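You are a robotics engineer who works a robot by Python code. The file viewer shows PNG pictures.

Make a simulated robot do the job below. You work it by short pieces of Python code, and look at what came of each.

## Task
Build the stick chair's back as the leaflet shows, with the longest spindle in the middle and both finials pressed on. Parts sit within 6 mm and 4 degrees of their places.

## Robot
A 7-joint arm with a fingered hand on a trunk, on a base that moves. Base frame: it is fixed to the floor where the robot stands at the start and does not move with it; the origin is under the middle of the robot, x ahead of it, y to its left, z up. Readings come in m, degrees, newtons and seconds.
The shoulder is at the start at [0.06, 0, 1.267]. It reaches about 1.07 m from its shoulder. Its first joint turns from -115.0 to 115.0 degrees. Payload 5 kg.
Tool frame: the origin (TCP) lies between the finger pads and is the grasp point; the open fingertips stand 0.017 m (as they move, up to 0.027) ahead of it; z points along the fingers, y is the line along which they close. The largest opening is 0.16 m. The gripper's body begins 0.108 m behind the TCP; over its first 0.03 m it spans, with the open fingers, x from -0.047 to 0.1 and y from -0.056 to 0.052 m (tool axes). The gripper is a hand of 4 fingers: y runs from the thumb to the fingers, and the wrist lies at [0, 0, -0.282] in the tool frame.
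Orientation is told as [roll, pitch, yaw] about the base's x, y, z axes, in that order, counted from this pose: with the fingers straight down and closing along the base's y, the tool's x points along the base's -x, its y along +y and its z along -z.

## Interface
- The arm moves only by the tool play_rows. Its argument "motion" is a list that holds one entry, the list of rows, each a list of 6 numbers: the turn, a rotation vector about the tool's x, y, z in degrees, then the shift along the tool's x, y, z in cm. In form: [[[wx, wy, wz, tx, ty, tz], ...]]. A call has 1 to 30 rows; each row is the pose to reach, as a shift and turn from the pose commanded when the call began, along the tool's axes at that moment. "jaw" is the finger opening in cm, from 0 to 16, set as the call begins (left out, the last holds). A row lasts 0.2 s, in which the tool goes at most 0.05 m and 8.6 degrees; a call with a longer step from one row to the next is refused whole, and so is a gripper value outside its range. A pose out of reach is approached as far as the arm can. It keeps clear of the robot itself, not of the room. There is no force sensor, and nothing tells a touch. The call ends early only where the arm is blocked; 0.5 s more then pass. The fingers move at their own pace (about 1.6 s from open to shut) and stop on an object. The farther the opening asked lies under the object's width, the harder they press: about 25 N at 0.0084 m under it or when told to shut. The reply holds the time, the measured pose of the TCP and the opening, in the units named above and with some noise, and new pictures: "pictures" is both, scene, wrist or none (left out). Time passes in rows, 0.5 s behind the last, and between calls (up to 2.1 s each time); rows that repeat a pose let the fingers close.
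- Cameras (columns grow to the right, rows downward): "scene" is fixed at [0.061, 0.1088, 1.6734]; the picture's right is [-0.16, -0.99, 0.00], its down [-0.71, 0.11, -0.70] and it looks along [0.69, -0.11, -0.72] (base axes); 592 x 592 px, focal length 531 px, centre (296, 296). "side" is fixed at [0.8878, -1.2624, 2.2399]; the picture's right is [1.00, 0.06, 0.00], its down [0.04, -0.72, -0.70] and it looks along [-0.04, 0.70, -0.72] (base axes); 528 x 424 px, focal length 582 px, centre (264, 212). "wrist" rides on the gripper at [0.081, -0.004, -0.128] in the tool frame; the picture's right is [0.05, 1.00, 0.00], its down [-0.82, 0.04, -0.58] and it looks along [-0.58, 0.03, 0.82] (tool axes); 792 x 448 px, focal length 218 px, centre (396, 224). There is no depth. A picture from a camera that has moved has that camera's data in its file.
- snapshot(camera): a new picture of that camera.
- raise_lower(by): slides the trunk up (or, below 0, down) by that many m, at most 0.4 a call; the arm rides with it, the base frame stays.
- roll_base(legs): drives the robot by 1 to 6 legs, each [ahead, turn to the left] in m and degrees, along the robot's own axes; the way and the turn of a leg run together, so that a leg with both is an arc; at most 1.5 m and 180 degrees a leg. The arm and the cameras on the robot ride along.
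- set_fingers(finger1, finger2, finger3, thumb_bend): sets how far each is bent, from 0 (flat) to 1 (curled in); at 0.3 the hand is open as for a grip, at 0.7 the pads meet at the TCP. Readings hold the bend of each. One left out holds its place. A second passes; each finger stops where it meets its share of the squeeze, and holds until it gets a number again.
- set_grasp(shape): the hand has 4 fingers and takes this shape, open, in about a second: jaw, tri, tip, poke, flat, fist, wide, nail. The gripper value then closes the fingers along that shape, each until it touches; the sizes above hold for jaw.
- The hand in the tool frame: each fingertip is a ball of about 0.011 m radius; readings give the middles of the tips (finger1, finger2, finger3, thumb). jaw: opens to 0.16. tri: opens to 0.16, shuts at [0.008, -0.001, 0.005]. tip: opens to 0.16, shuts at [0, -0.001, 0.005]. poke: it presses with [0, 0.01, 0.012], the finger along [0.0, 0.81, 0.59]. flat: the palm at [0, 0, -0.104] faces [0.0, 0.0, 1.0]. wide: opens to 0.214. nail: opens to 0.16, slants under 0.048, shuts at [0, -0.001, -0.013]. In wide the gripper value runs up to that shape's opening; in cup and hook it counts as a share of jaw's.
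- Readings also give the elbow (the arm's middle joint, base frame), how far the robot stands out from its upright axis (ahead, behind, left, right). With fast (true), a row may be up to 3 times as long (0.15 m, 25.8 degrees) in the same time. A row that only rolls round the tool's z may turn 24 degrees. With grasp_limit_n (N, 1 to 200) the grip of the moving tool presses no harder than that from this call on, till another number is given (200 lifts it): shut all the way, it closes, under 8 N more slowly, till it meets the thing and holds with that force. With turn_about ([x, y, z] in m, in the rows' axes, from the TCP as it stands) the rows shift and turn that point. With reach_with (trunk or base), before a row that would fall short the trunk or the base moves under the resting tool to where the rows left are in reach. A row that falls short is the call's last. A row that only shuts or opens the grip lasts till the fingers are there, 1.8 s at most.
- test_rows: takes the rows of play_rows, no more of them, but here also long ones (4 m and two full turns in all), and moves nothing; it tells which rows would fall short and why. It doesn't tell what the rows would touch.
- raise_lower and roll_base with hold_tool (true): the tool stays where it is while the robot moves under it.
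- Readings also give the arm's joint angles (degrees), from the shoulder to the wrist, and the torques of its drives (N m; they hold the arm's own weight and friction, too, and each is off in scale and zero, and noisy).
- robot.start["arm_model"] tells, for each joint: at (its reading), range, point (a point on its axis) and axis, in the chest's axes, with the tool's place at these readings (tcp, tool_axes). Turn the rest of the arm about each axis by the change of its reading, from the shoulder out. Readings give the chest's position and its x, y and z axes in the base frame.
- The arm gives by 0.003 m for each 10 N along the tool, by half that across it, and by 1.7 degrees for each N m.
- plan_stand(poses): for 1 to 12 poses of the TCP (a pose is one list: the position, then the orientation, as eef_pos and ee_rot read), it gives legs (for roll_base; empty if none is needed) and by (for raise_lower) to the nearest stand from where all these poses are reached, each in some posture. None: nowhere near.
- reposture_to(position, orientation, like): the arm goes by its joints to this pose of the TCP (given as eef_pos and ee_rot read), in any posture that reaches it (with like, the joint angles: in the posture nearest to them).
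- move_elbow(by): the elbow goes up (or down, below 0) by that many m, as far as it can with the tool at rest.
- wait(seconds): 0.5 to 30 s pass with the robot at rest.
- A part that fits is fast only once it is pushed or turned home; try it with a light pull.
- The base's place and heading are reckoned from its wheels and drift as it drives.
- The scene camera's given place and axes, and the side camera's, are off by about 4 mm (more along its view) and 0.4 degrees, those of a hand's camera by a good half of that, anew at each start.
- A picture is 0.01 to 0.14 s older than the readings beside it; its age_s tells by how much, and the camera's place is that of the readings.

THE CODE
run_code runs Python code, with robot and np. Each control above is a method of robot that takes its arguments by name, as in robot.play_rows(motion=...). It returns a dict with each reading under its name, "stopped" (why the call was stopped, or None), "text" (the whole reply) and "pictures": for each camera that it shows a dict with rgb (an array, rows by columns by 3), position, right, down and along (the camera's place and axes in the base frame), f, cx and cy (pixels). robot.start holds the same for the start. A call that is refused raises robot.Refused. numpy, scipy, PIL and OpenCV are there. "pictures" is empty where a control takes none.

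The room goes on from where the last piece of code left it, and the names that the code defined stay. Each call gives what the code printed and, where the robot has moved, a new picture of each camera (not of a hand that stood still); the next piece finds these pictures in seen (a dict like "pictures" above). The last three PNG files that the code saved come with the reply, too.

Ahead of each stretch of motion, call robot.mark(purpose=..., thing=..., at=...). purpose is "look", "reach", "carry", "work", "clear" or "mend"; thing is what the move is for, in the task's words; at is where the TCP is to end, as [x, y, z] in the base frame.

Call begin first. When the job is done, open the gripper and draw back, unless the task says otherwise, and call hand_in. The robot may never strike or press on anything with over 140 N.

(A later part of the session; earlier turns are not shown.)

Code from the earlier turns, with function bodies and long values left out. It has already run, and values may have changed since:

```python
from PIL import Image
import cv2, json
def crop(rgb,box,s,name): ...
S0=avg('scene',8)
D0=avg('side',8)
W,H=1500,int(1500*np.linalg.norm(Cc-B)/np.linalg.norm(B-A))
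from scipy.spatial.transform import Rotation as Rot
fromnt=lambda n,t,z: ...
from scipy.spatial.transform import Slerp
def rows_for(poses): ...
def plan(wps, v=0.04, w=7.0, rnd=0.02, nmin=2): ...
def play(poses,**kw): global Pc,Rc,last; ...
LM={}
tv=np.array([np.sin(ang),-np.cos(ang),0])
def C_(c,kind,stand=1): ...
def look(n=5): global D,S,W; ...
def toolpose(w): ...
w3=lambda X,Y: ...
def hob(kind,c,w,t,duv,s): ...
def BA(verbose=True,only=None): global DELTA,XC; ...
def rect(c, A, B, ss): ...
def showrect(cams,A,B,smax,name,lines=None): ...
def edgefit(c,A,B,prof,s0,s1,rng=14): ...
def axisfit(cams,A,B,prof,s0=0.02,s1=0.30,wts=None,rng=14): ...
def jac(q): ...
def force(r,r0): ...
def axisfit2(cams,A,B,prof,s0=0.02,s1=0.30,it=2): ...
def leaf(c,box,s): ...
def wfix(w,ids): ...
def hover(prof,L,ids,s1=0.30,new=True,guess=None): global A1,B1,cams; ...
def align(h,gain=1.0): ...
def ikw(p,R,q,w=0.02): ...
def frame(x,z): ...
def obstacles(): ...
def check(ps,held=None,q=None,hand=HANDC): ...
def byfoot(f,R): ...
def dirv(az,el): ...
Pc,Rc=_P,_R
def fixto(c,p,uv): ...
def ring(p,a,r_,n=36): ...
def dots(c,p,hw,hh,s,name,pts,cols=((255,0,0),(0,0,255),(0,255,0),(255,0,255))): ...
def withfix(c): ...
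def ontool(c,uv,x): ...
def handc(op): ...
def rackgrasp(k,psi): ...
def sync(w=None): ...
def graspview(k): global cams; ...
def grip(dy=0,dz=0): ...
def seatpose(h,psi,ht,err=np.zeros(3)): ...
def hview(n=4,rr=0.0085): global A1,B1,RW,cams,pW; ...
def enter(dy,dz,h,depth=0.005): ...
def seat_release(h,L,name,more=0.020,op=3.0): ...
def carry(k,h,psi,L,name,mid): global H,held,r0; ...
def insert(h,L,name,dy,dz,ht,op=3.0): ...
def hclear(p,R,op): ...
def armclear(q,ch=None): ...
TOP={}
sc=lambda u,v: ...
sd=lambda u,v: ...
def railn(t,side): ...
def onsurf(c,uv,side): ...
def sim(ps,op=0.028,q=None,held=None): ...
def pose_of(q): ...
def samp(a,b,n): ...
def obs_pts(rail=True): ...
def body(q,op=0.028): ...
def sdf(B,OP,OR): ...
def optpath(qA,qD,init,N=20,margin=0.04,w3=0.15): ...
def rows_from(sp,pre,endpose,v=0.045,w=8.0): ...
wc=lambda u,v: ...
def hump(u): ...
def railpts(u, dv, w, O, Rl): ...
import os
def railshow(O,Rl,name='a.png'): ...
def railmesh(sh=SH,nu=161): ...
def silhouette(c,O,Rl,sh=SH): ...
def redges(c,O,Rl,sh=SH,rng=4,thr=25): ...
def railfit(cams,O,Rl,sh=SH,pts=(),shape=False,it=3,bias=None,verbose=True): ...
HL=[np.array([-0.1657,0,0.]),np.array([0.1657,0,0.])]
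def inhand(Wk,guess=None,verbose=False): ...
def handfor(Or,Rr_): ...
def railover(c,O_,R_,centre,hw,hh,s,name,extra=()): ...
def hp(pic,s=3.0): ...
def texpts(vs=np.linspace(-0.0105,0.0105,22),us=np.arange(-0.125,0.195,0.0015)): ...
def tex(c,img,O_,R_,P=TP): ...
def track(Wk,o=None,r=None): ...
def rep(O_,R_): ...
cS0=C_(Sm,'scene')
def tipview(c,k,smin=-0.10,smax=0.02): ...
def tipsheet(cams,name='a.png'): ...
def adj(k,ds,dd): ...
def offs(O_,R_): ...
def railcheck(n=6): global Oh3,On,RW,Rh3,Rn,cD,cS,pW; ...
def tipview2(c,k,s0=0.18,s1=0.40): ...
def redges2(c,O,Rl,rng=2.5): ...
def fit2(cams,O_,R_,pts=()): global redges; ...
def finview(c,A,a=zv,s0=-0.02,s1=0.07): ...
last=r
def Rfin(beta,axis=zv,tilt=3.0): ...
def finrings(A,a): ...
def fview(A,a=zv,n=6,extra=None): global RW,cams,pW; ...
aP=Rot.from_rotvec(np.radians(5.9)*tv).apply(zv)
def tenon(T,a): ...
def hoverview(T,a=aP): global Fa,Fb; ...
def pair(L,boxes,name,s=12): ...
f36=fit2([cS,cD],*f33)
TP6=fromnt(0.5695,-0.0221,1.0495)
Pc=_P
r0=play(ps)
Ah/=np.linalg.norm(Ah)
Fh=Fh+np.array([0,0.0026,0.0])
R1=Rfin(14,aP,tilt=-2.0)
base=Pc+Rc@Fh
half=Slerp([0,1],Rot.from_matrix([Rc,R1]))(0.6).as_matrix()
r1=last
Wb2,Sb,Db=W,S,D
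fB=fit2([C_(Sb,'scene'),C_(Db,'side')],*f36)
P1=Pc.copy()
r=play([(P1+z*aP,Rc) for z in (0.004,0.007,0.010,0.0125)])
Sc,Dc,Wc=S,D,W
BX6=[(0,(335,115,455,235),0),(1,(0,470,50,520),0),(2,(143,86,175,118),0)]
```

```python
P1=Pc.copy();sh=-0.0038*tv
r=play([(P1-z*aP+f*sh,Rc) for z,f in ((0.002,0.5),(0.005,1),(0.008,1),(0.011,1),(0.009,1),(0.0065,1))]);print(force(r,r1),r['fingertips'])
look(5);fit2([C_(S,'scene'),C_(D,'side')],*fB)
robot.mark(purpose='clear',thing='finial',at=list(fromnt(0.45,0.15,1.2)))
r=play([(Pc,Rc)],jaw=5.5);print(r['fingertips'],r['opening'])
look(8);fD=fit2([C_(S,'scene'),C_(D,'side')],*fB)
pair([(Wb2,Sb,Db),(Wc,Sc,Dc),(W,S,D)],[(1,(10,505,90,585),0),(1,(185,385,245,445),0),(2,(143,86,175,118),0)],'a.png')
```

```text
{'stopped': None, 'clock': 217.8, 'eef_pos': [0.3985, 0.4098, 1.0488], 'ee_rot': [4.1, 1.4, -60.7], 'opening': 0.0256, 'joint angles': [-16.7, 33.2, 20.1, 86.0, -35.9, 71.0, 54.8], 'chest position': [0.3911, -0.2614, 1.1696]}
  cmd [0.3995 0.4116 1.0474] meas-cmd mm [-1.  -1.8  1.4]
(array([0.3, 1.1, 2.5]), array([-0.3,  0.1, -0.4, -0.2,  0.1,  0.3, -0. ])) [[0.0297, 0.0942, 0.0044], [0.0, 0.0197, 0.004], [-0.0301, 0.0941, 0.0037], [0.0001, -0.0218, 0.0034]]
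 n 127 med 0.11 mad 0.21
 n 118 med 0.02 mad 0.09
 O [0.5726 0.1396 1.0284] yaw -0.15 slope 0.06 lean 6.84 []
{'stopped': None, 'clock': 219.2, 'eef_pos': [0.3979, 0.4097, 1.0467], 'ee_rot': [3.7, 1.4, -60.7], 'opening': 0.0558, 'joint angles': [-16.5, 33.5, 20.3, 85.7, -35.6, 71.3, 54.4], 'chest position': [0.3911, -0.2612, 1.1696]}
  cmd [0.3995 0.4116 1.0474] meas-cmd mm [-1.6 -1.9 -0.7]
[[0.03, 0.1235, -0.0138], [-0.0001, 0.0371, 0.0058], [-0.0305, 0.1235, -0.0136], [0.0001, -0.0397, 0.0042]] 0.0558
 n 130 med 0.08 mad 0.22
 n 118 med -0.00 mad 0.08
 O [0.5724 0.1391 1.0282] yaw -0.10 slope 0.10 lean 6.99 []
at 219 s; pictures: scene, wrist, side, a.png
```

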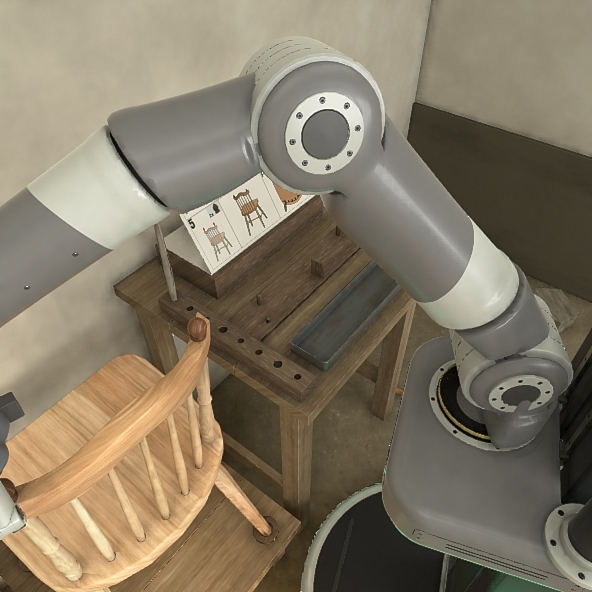

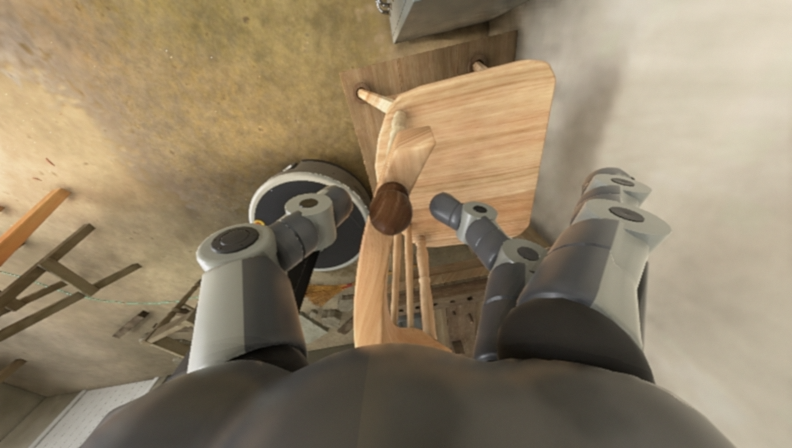

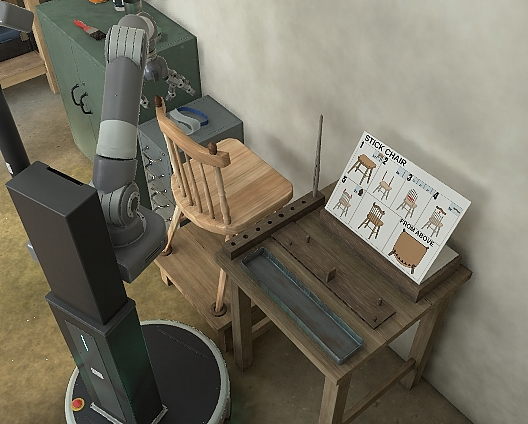

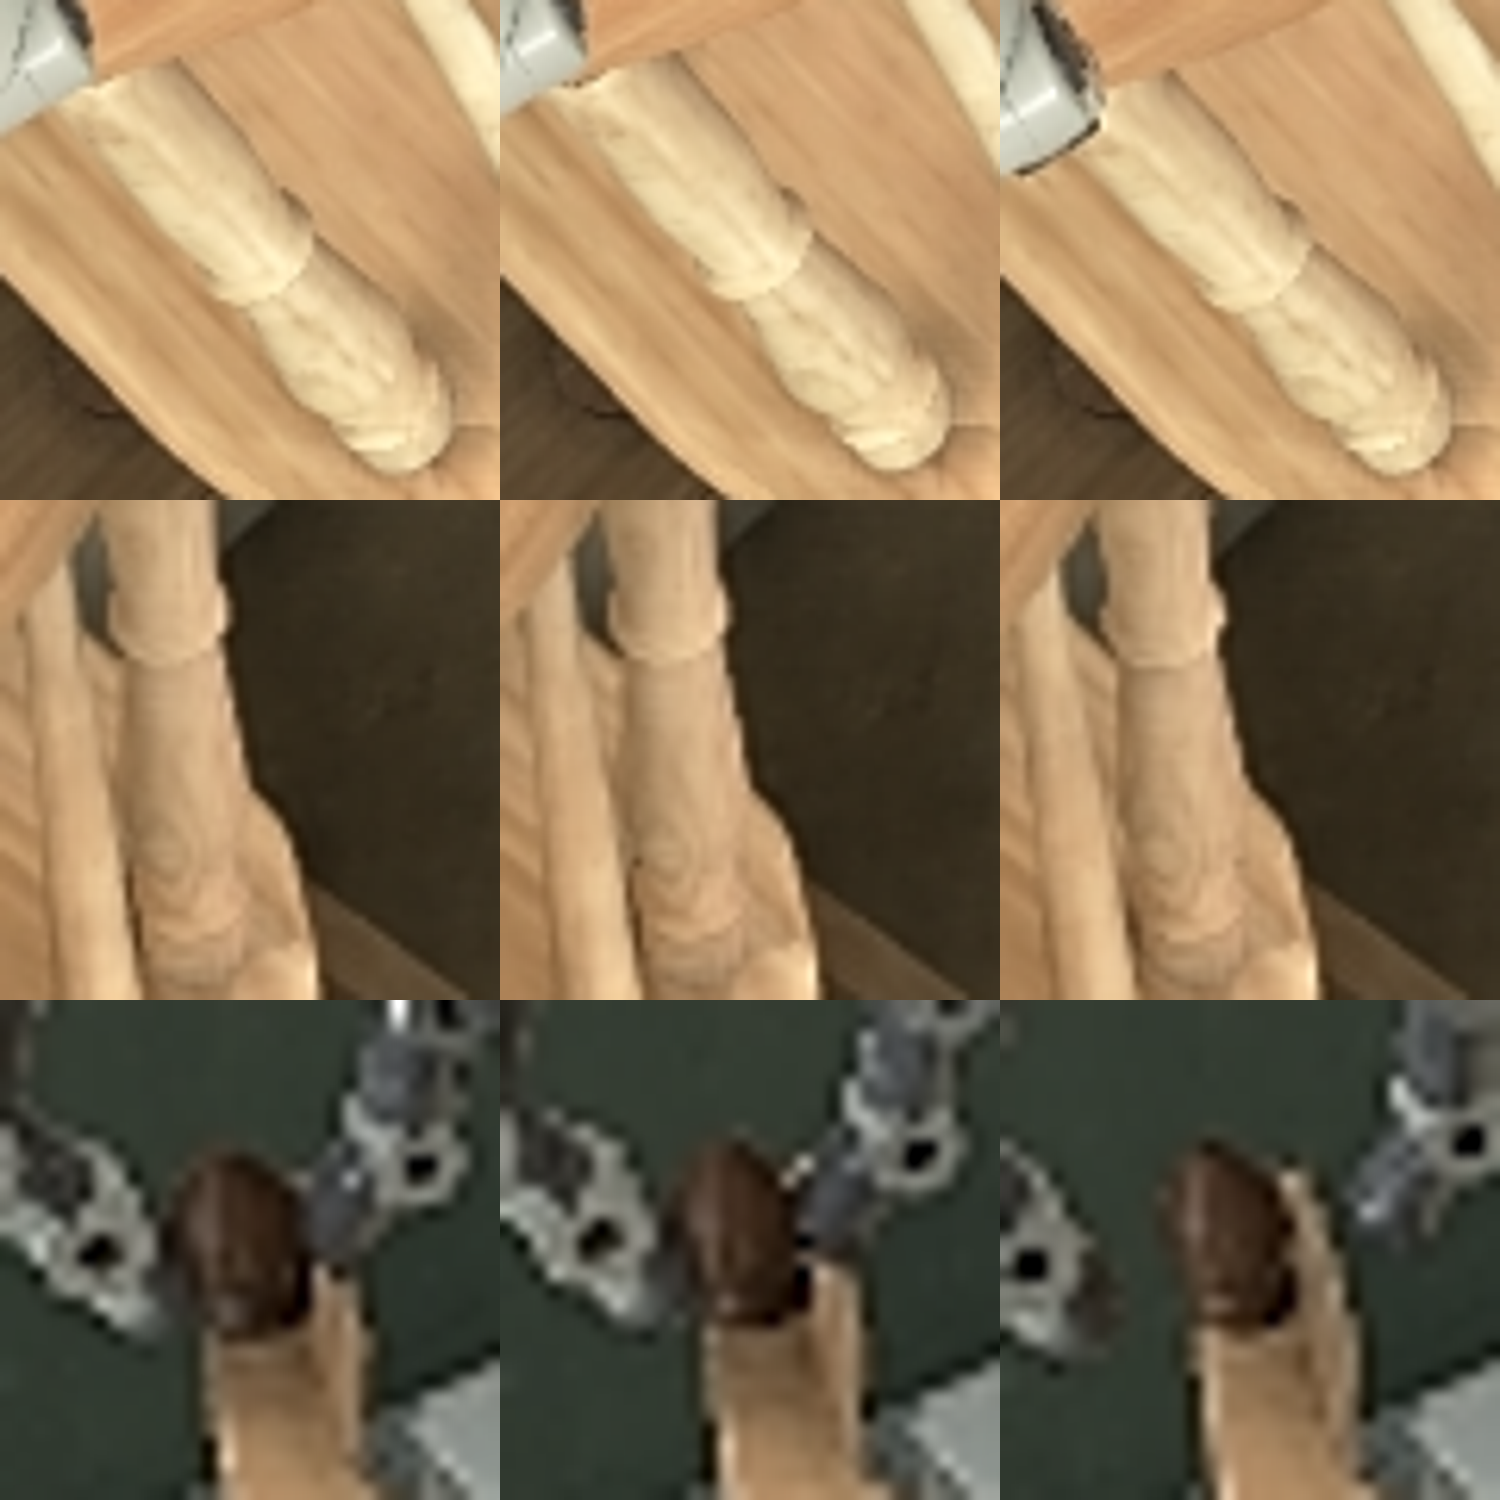

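```python
ps=plan([(Pc+0.07*aP,Rc),(fromnt(0.45,0.05,1.2),Rc)],v=0.035,rnd=0.01)
t=robot.test_rows(motion=[rows_for(ps)])['text'];print(t.split('fingertips')[0]);assert t.startswith('every')
robot.mark(purpose='clear',thing='finial',at=list(ps[-1][0]))
r=play(ps)
look(10);cS,cD,cW=C_(S,'scene'),C_(D,'side'),C_(W,'wrist');fE=fit2([cS,cD],*fD)
out=[]
for k in (1,0):
    A=fE[0]+fE[1]@HL[k]
    for c,hw,s in ((cS,22,12),(cD,11,24)):
        dots(c,A+0.02*aP,hw,hw,s,'t.png',[finrings(A,aP)]);out.append(np.array(Image.open('t.png')))
os.remove('t.png');Image.fromarray(np.vstack([np.hstack(out[:2]),np.hstack(out[2:])])).save('a.png')
crop(S['rgb'],(0,295,240,592),4.5,'b.png');crop(W['rgb'],(330,60,630,360),4,'c.png')
```

```text
every row is in reach

{'stopped': None, 'clock': 221.5, 'eef_pos': [0.3594, 0.2697, 1.2002], 'ee_rot': [3.7, 1.5, -60.6], 'opening': 0.0563, 'joint angles': [-15.6, 6.4, 22.5, 99.9, -30.4, 85.0, 48.1], 'chest position': [0.3911, -0.261, 1.1696]}
  cmd [0.3623 0.2716 1.2   ] meas-cmd mm [-2.9 -1.9  0.2]
 n 108 med 0.02 mad 0.21
 n 122 med 0.01 mad 0.10
 O [0.5723 0.1399 1.0284] yaw 0.08 slope 0.02 lean 6.81 []
t.png [175 306] 12
t.png [201 136] 24
t.png [-19 469] 12
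t.png [146  89] 24
at 221 s; pictures: scene, wrist, side, a.png, b.png, c.png
```

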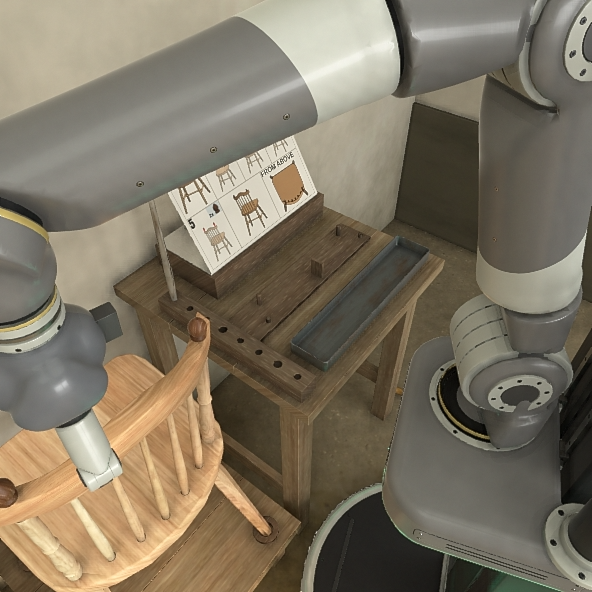

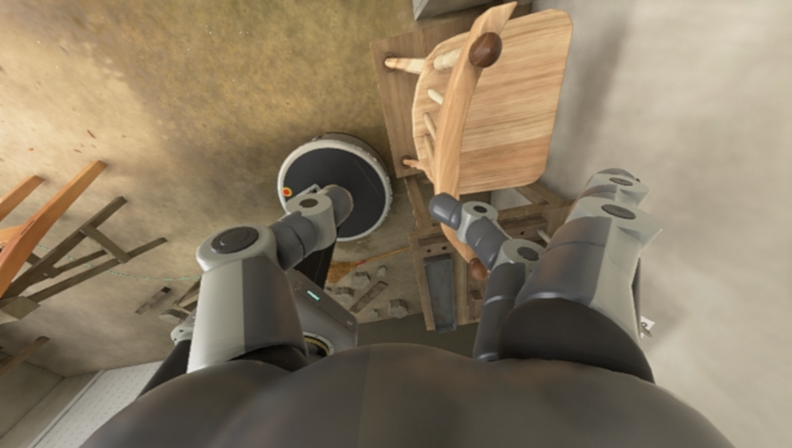

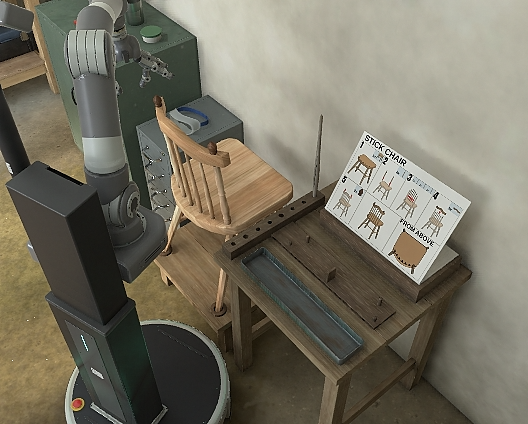

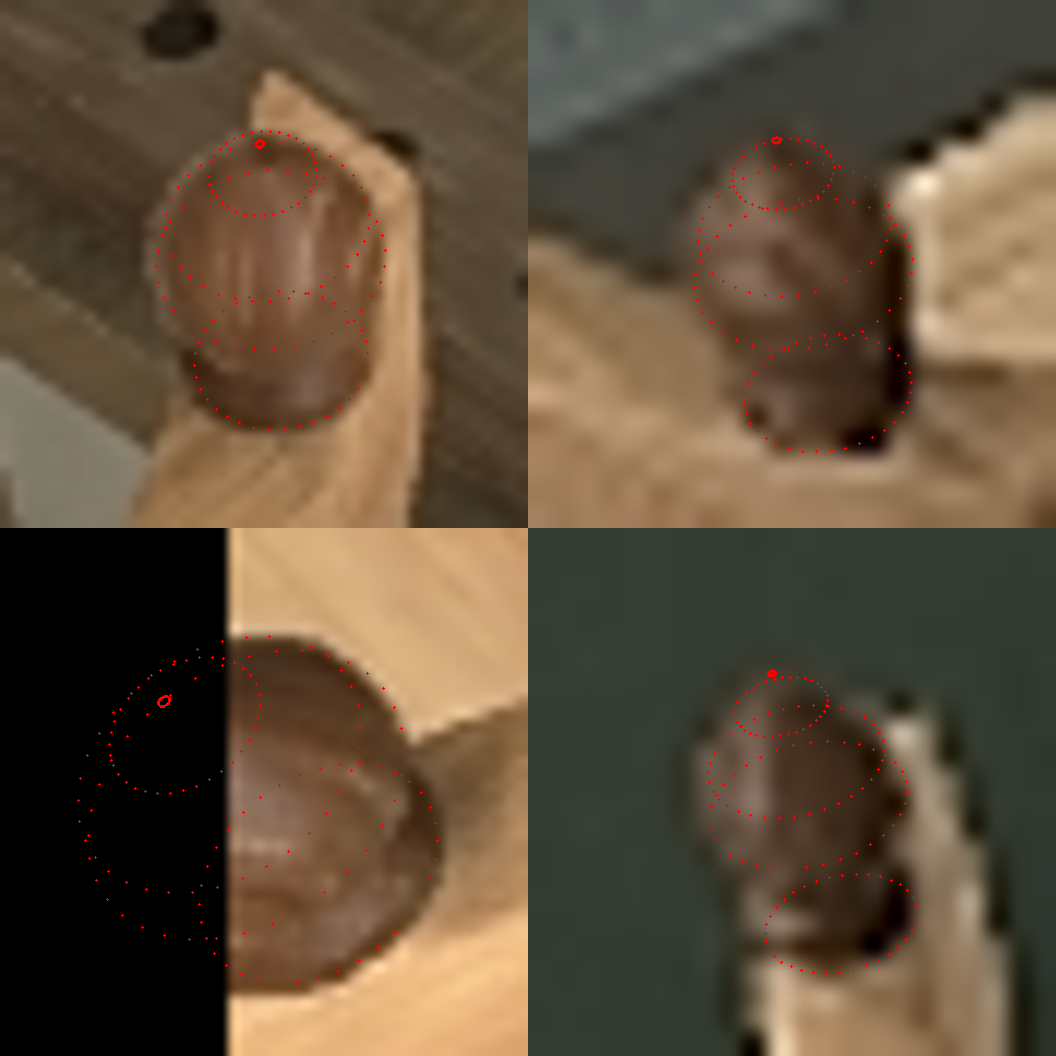

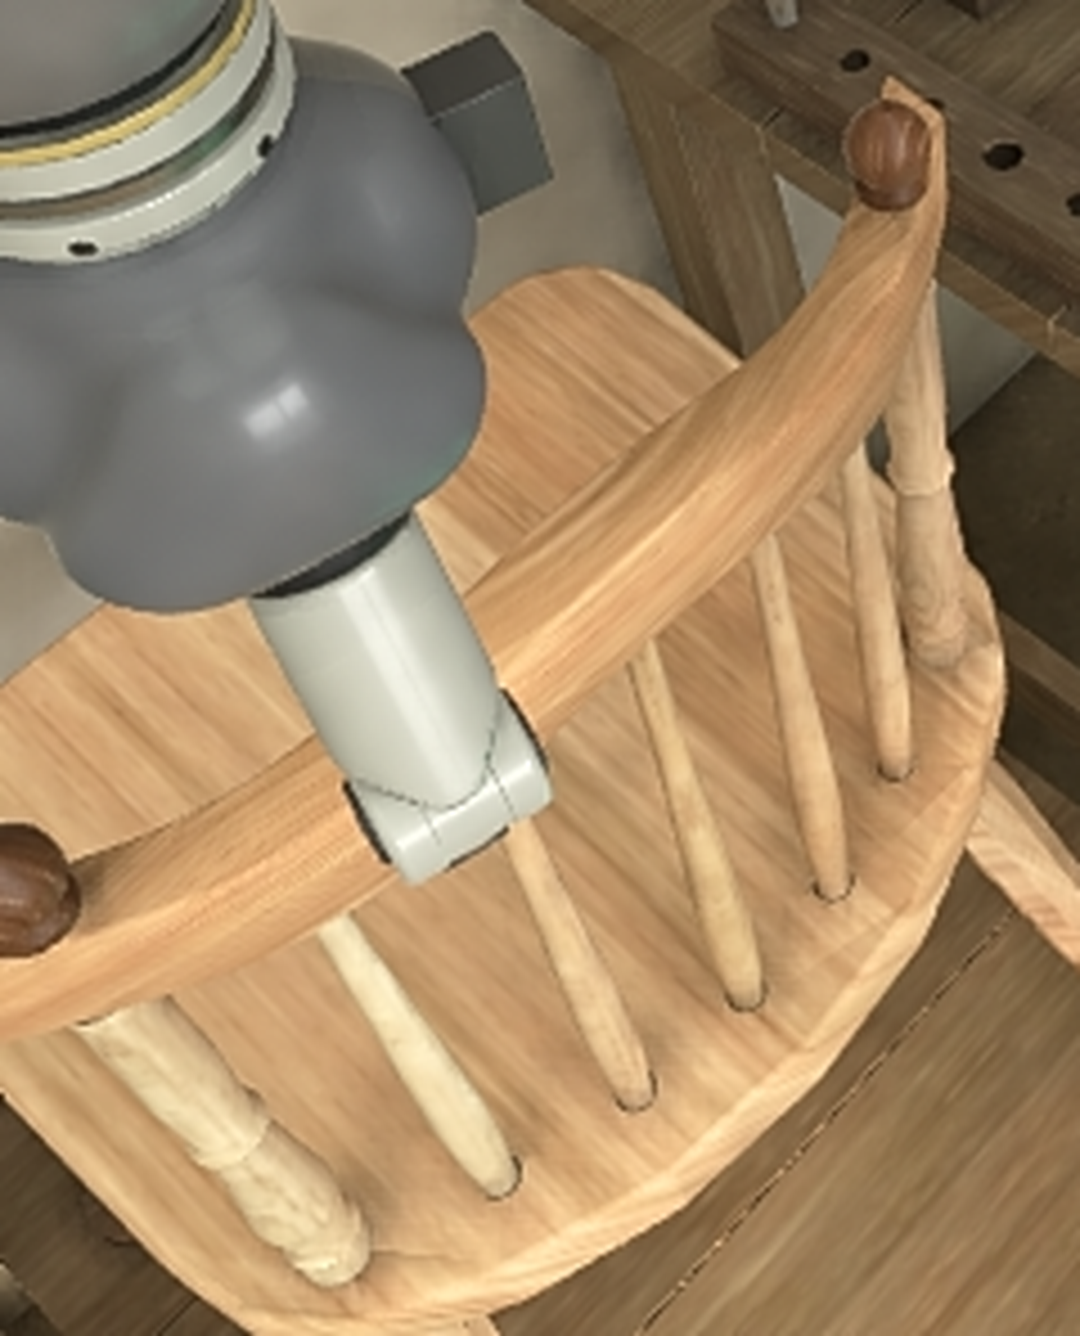

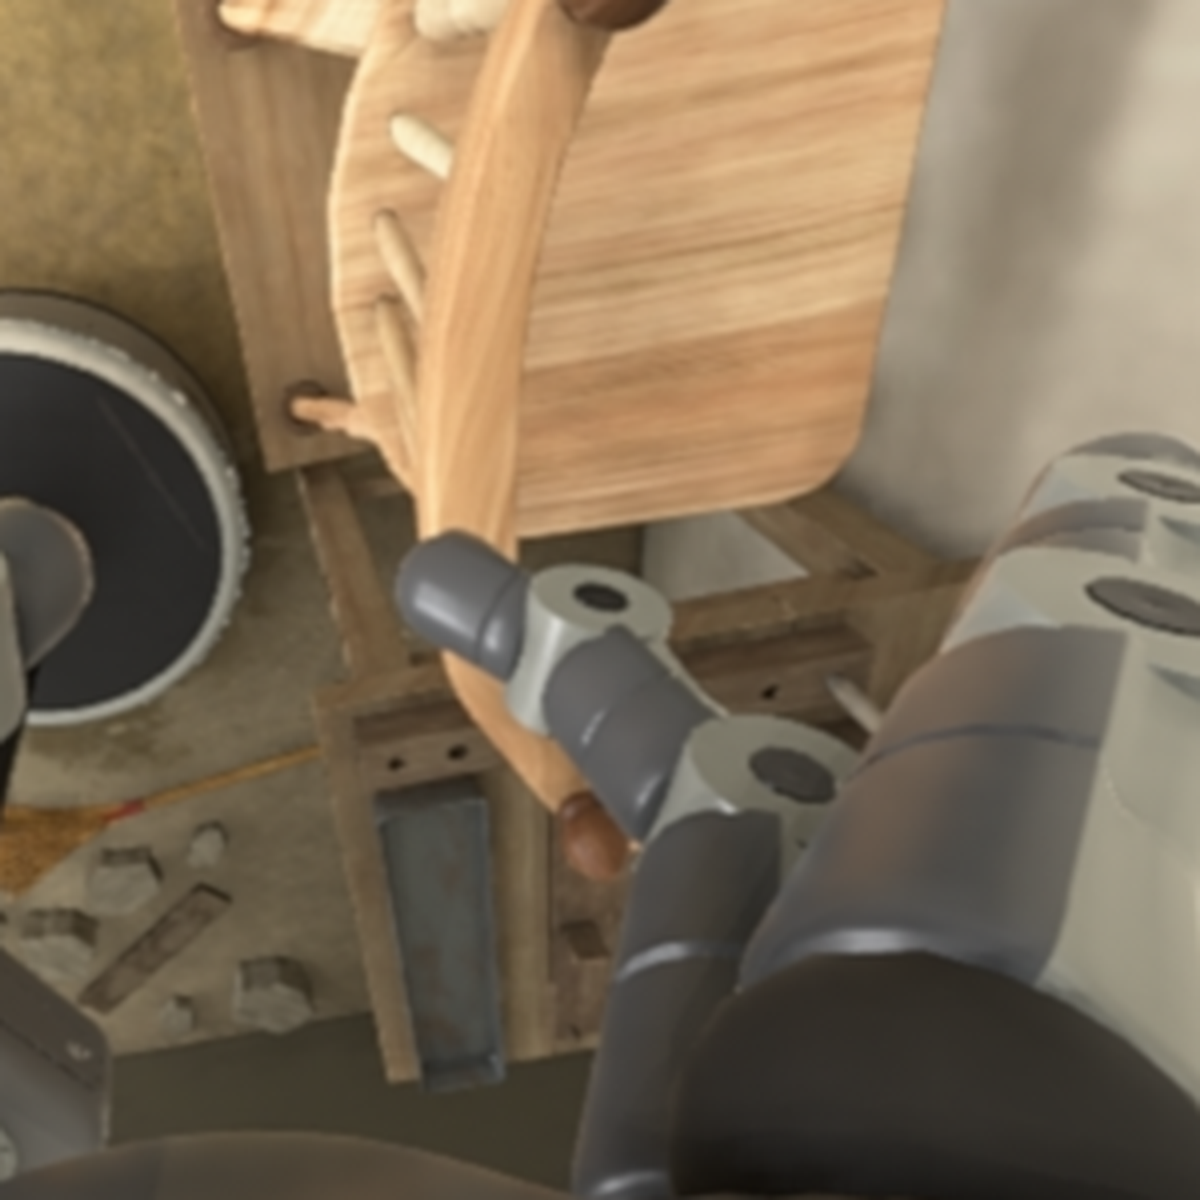

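```python
def lowview(c,k,T):
    ss=np.arange(-0.02,0.22,0.0004)[:600];J,ok,e=rect(c,LM[k],T,ss);m=J.shape[1]//2
    J=np.clip((J[:,m-70:m+71]-60)*1.4,0,255).astype(np.uint8);J=cv2.resize(J,(106,900));J[::75,::3]=(0,0,255);return J[::-1]
cols=[]
for i in range(7):
    k=f'H{i}';cols+=[lowview(cS0,k,TOP[k]),lowview(cS,k,TOP[k])]
Image.fromarray(np.hstack(cols)).save('a.png')
Image.fromarray(np.hstack([D0['rgb'],D['rgb']])).resize((1584,636),Image.LANCZOS).save('b.png')
Image.fromarray(np.hstack([S0['rgb'],S['rgb']])).save('c.png')
```

```text
at 221 s; pictures: a.png, b.png, c.png
```

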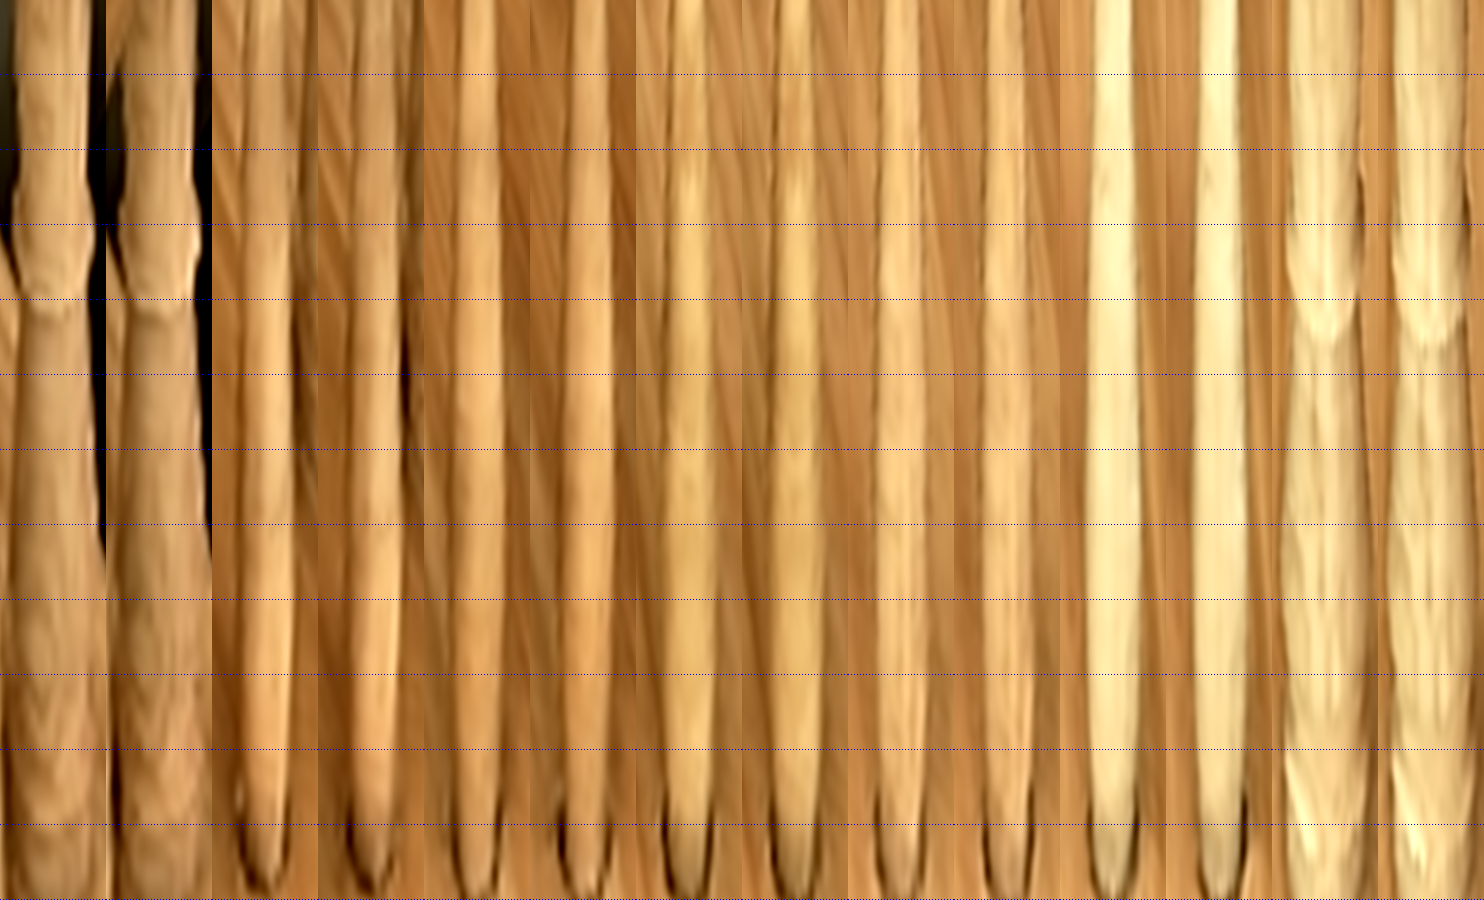

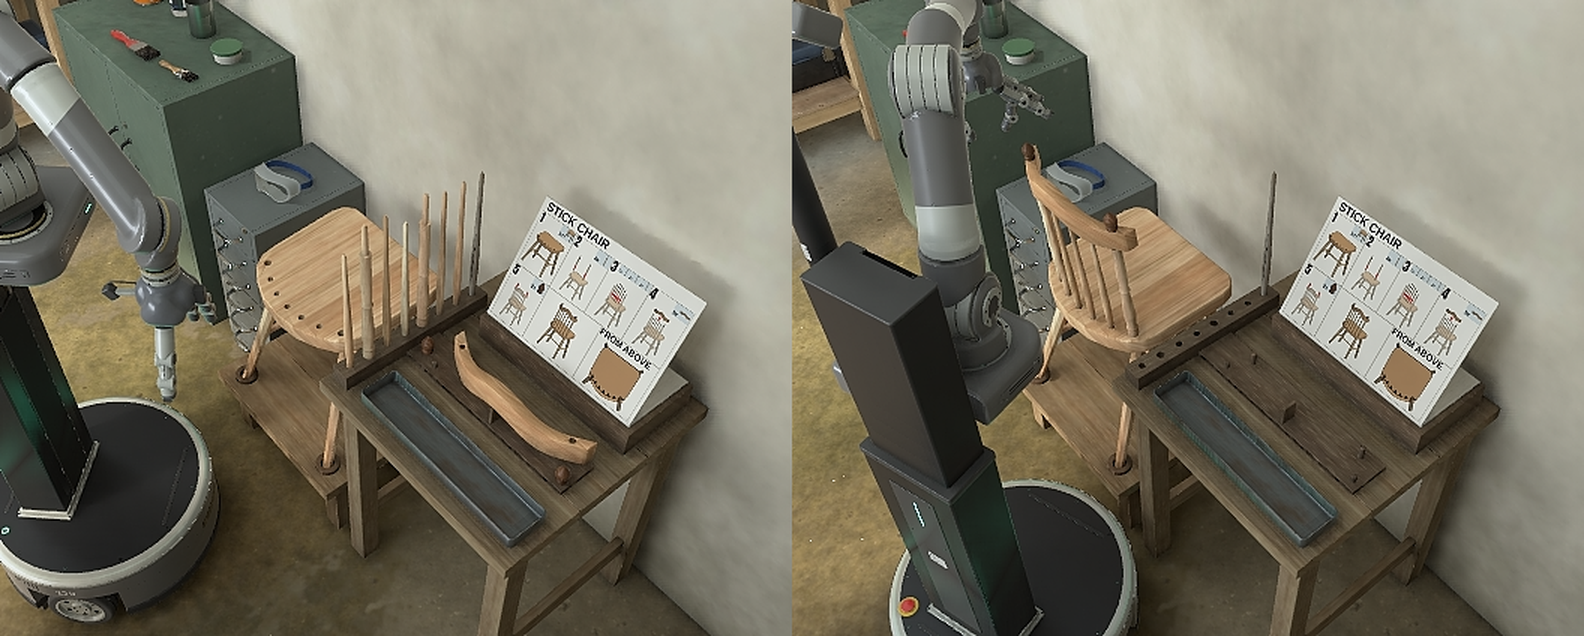

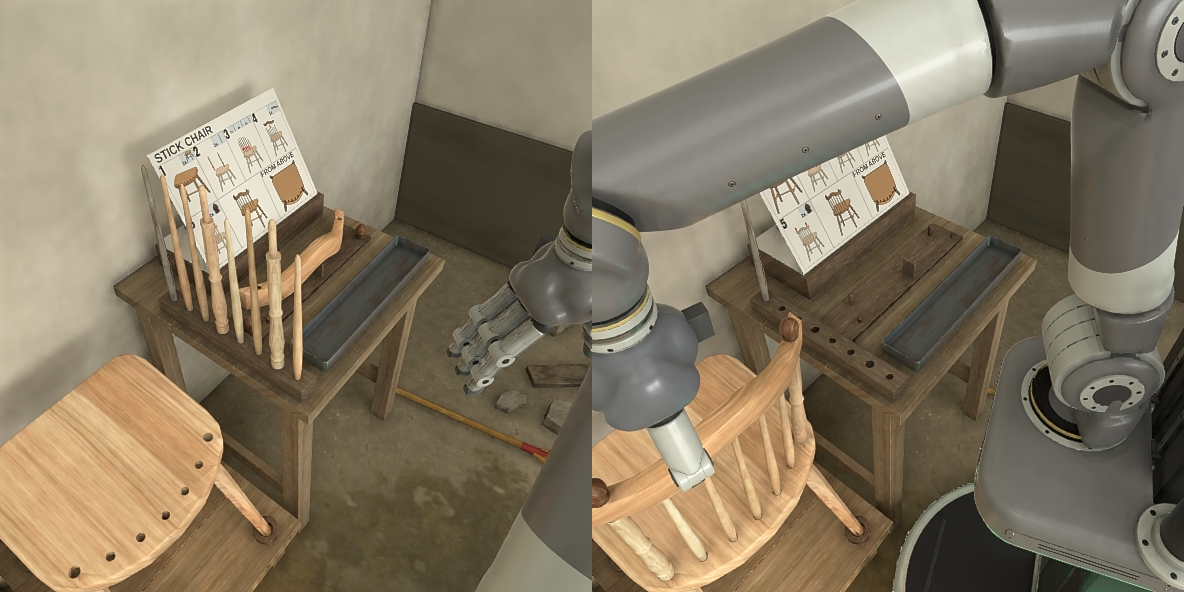

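Request:
hand_in()

```text
Handed in.
```

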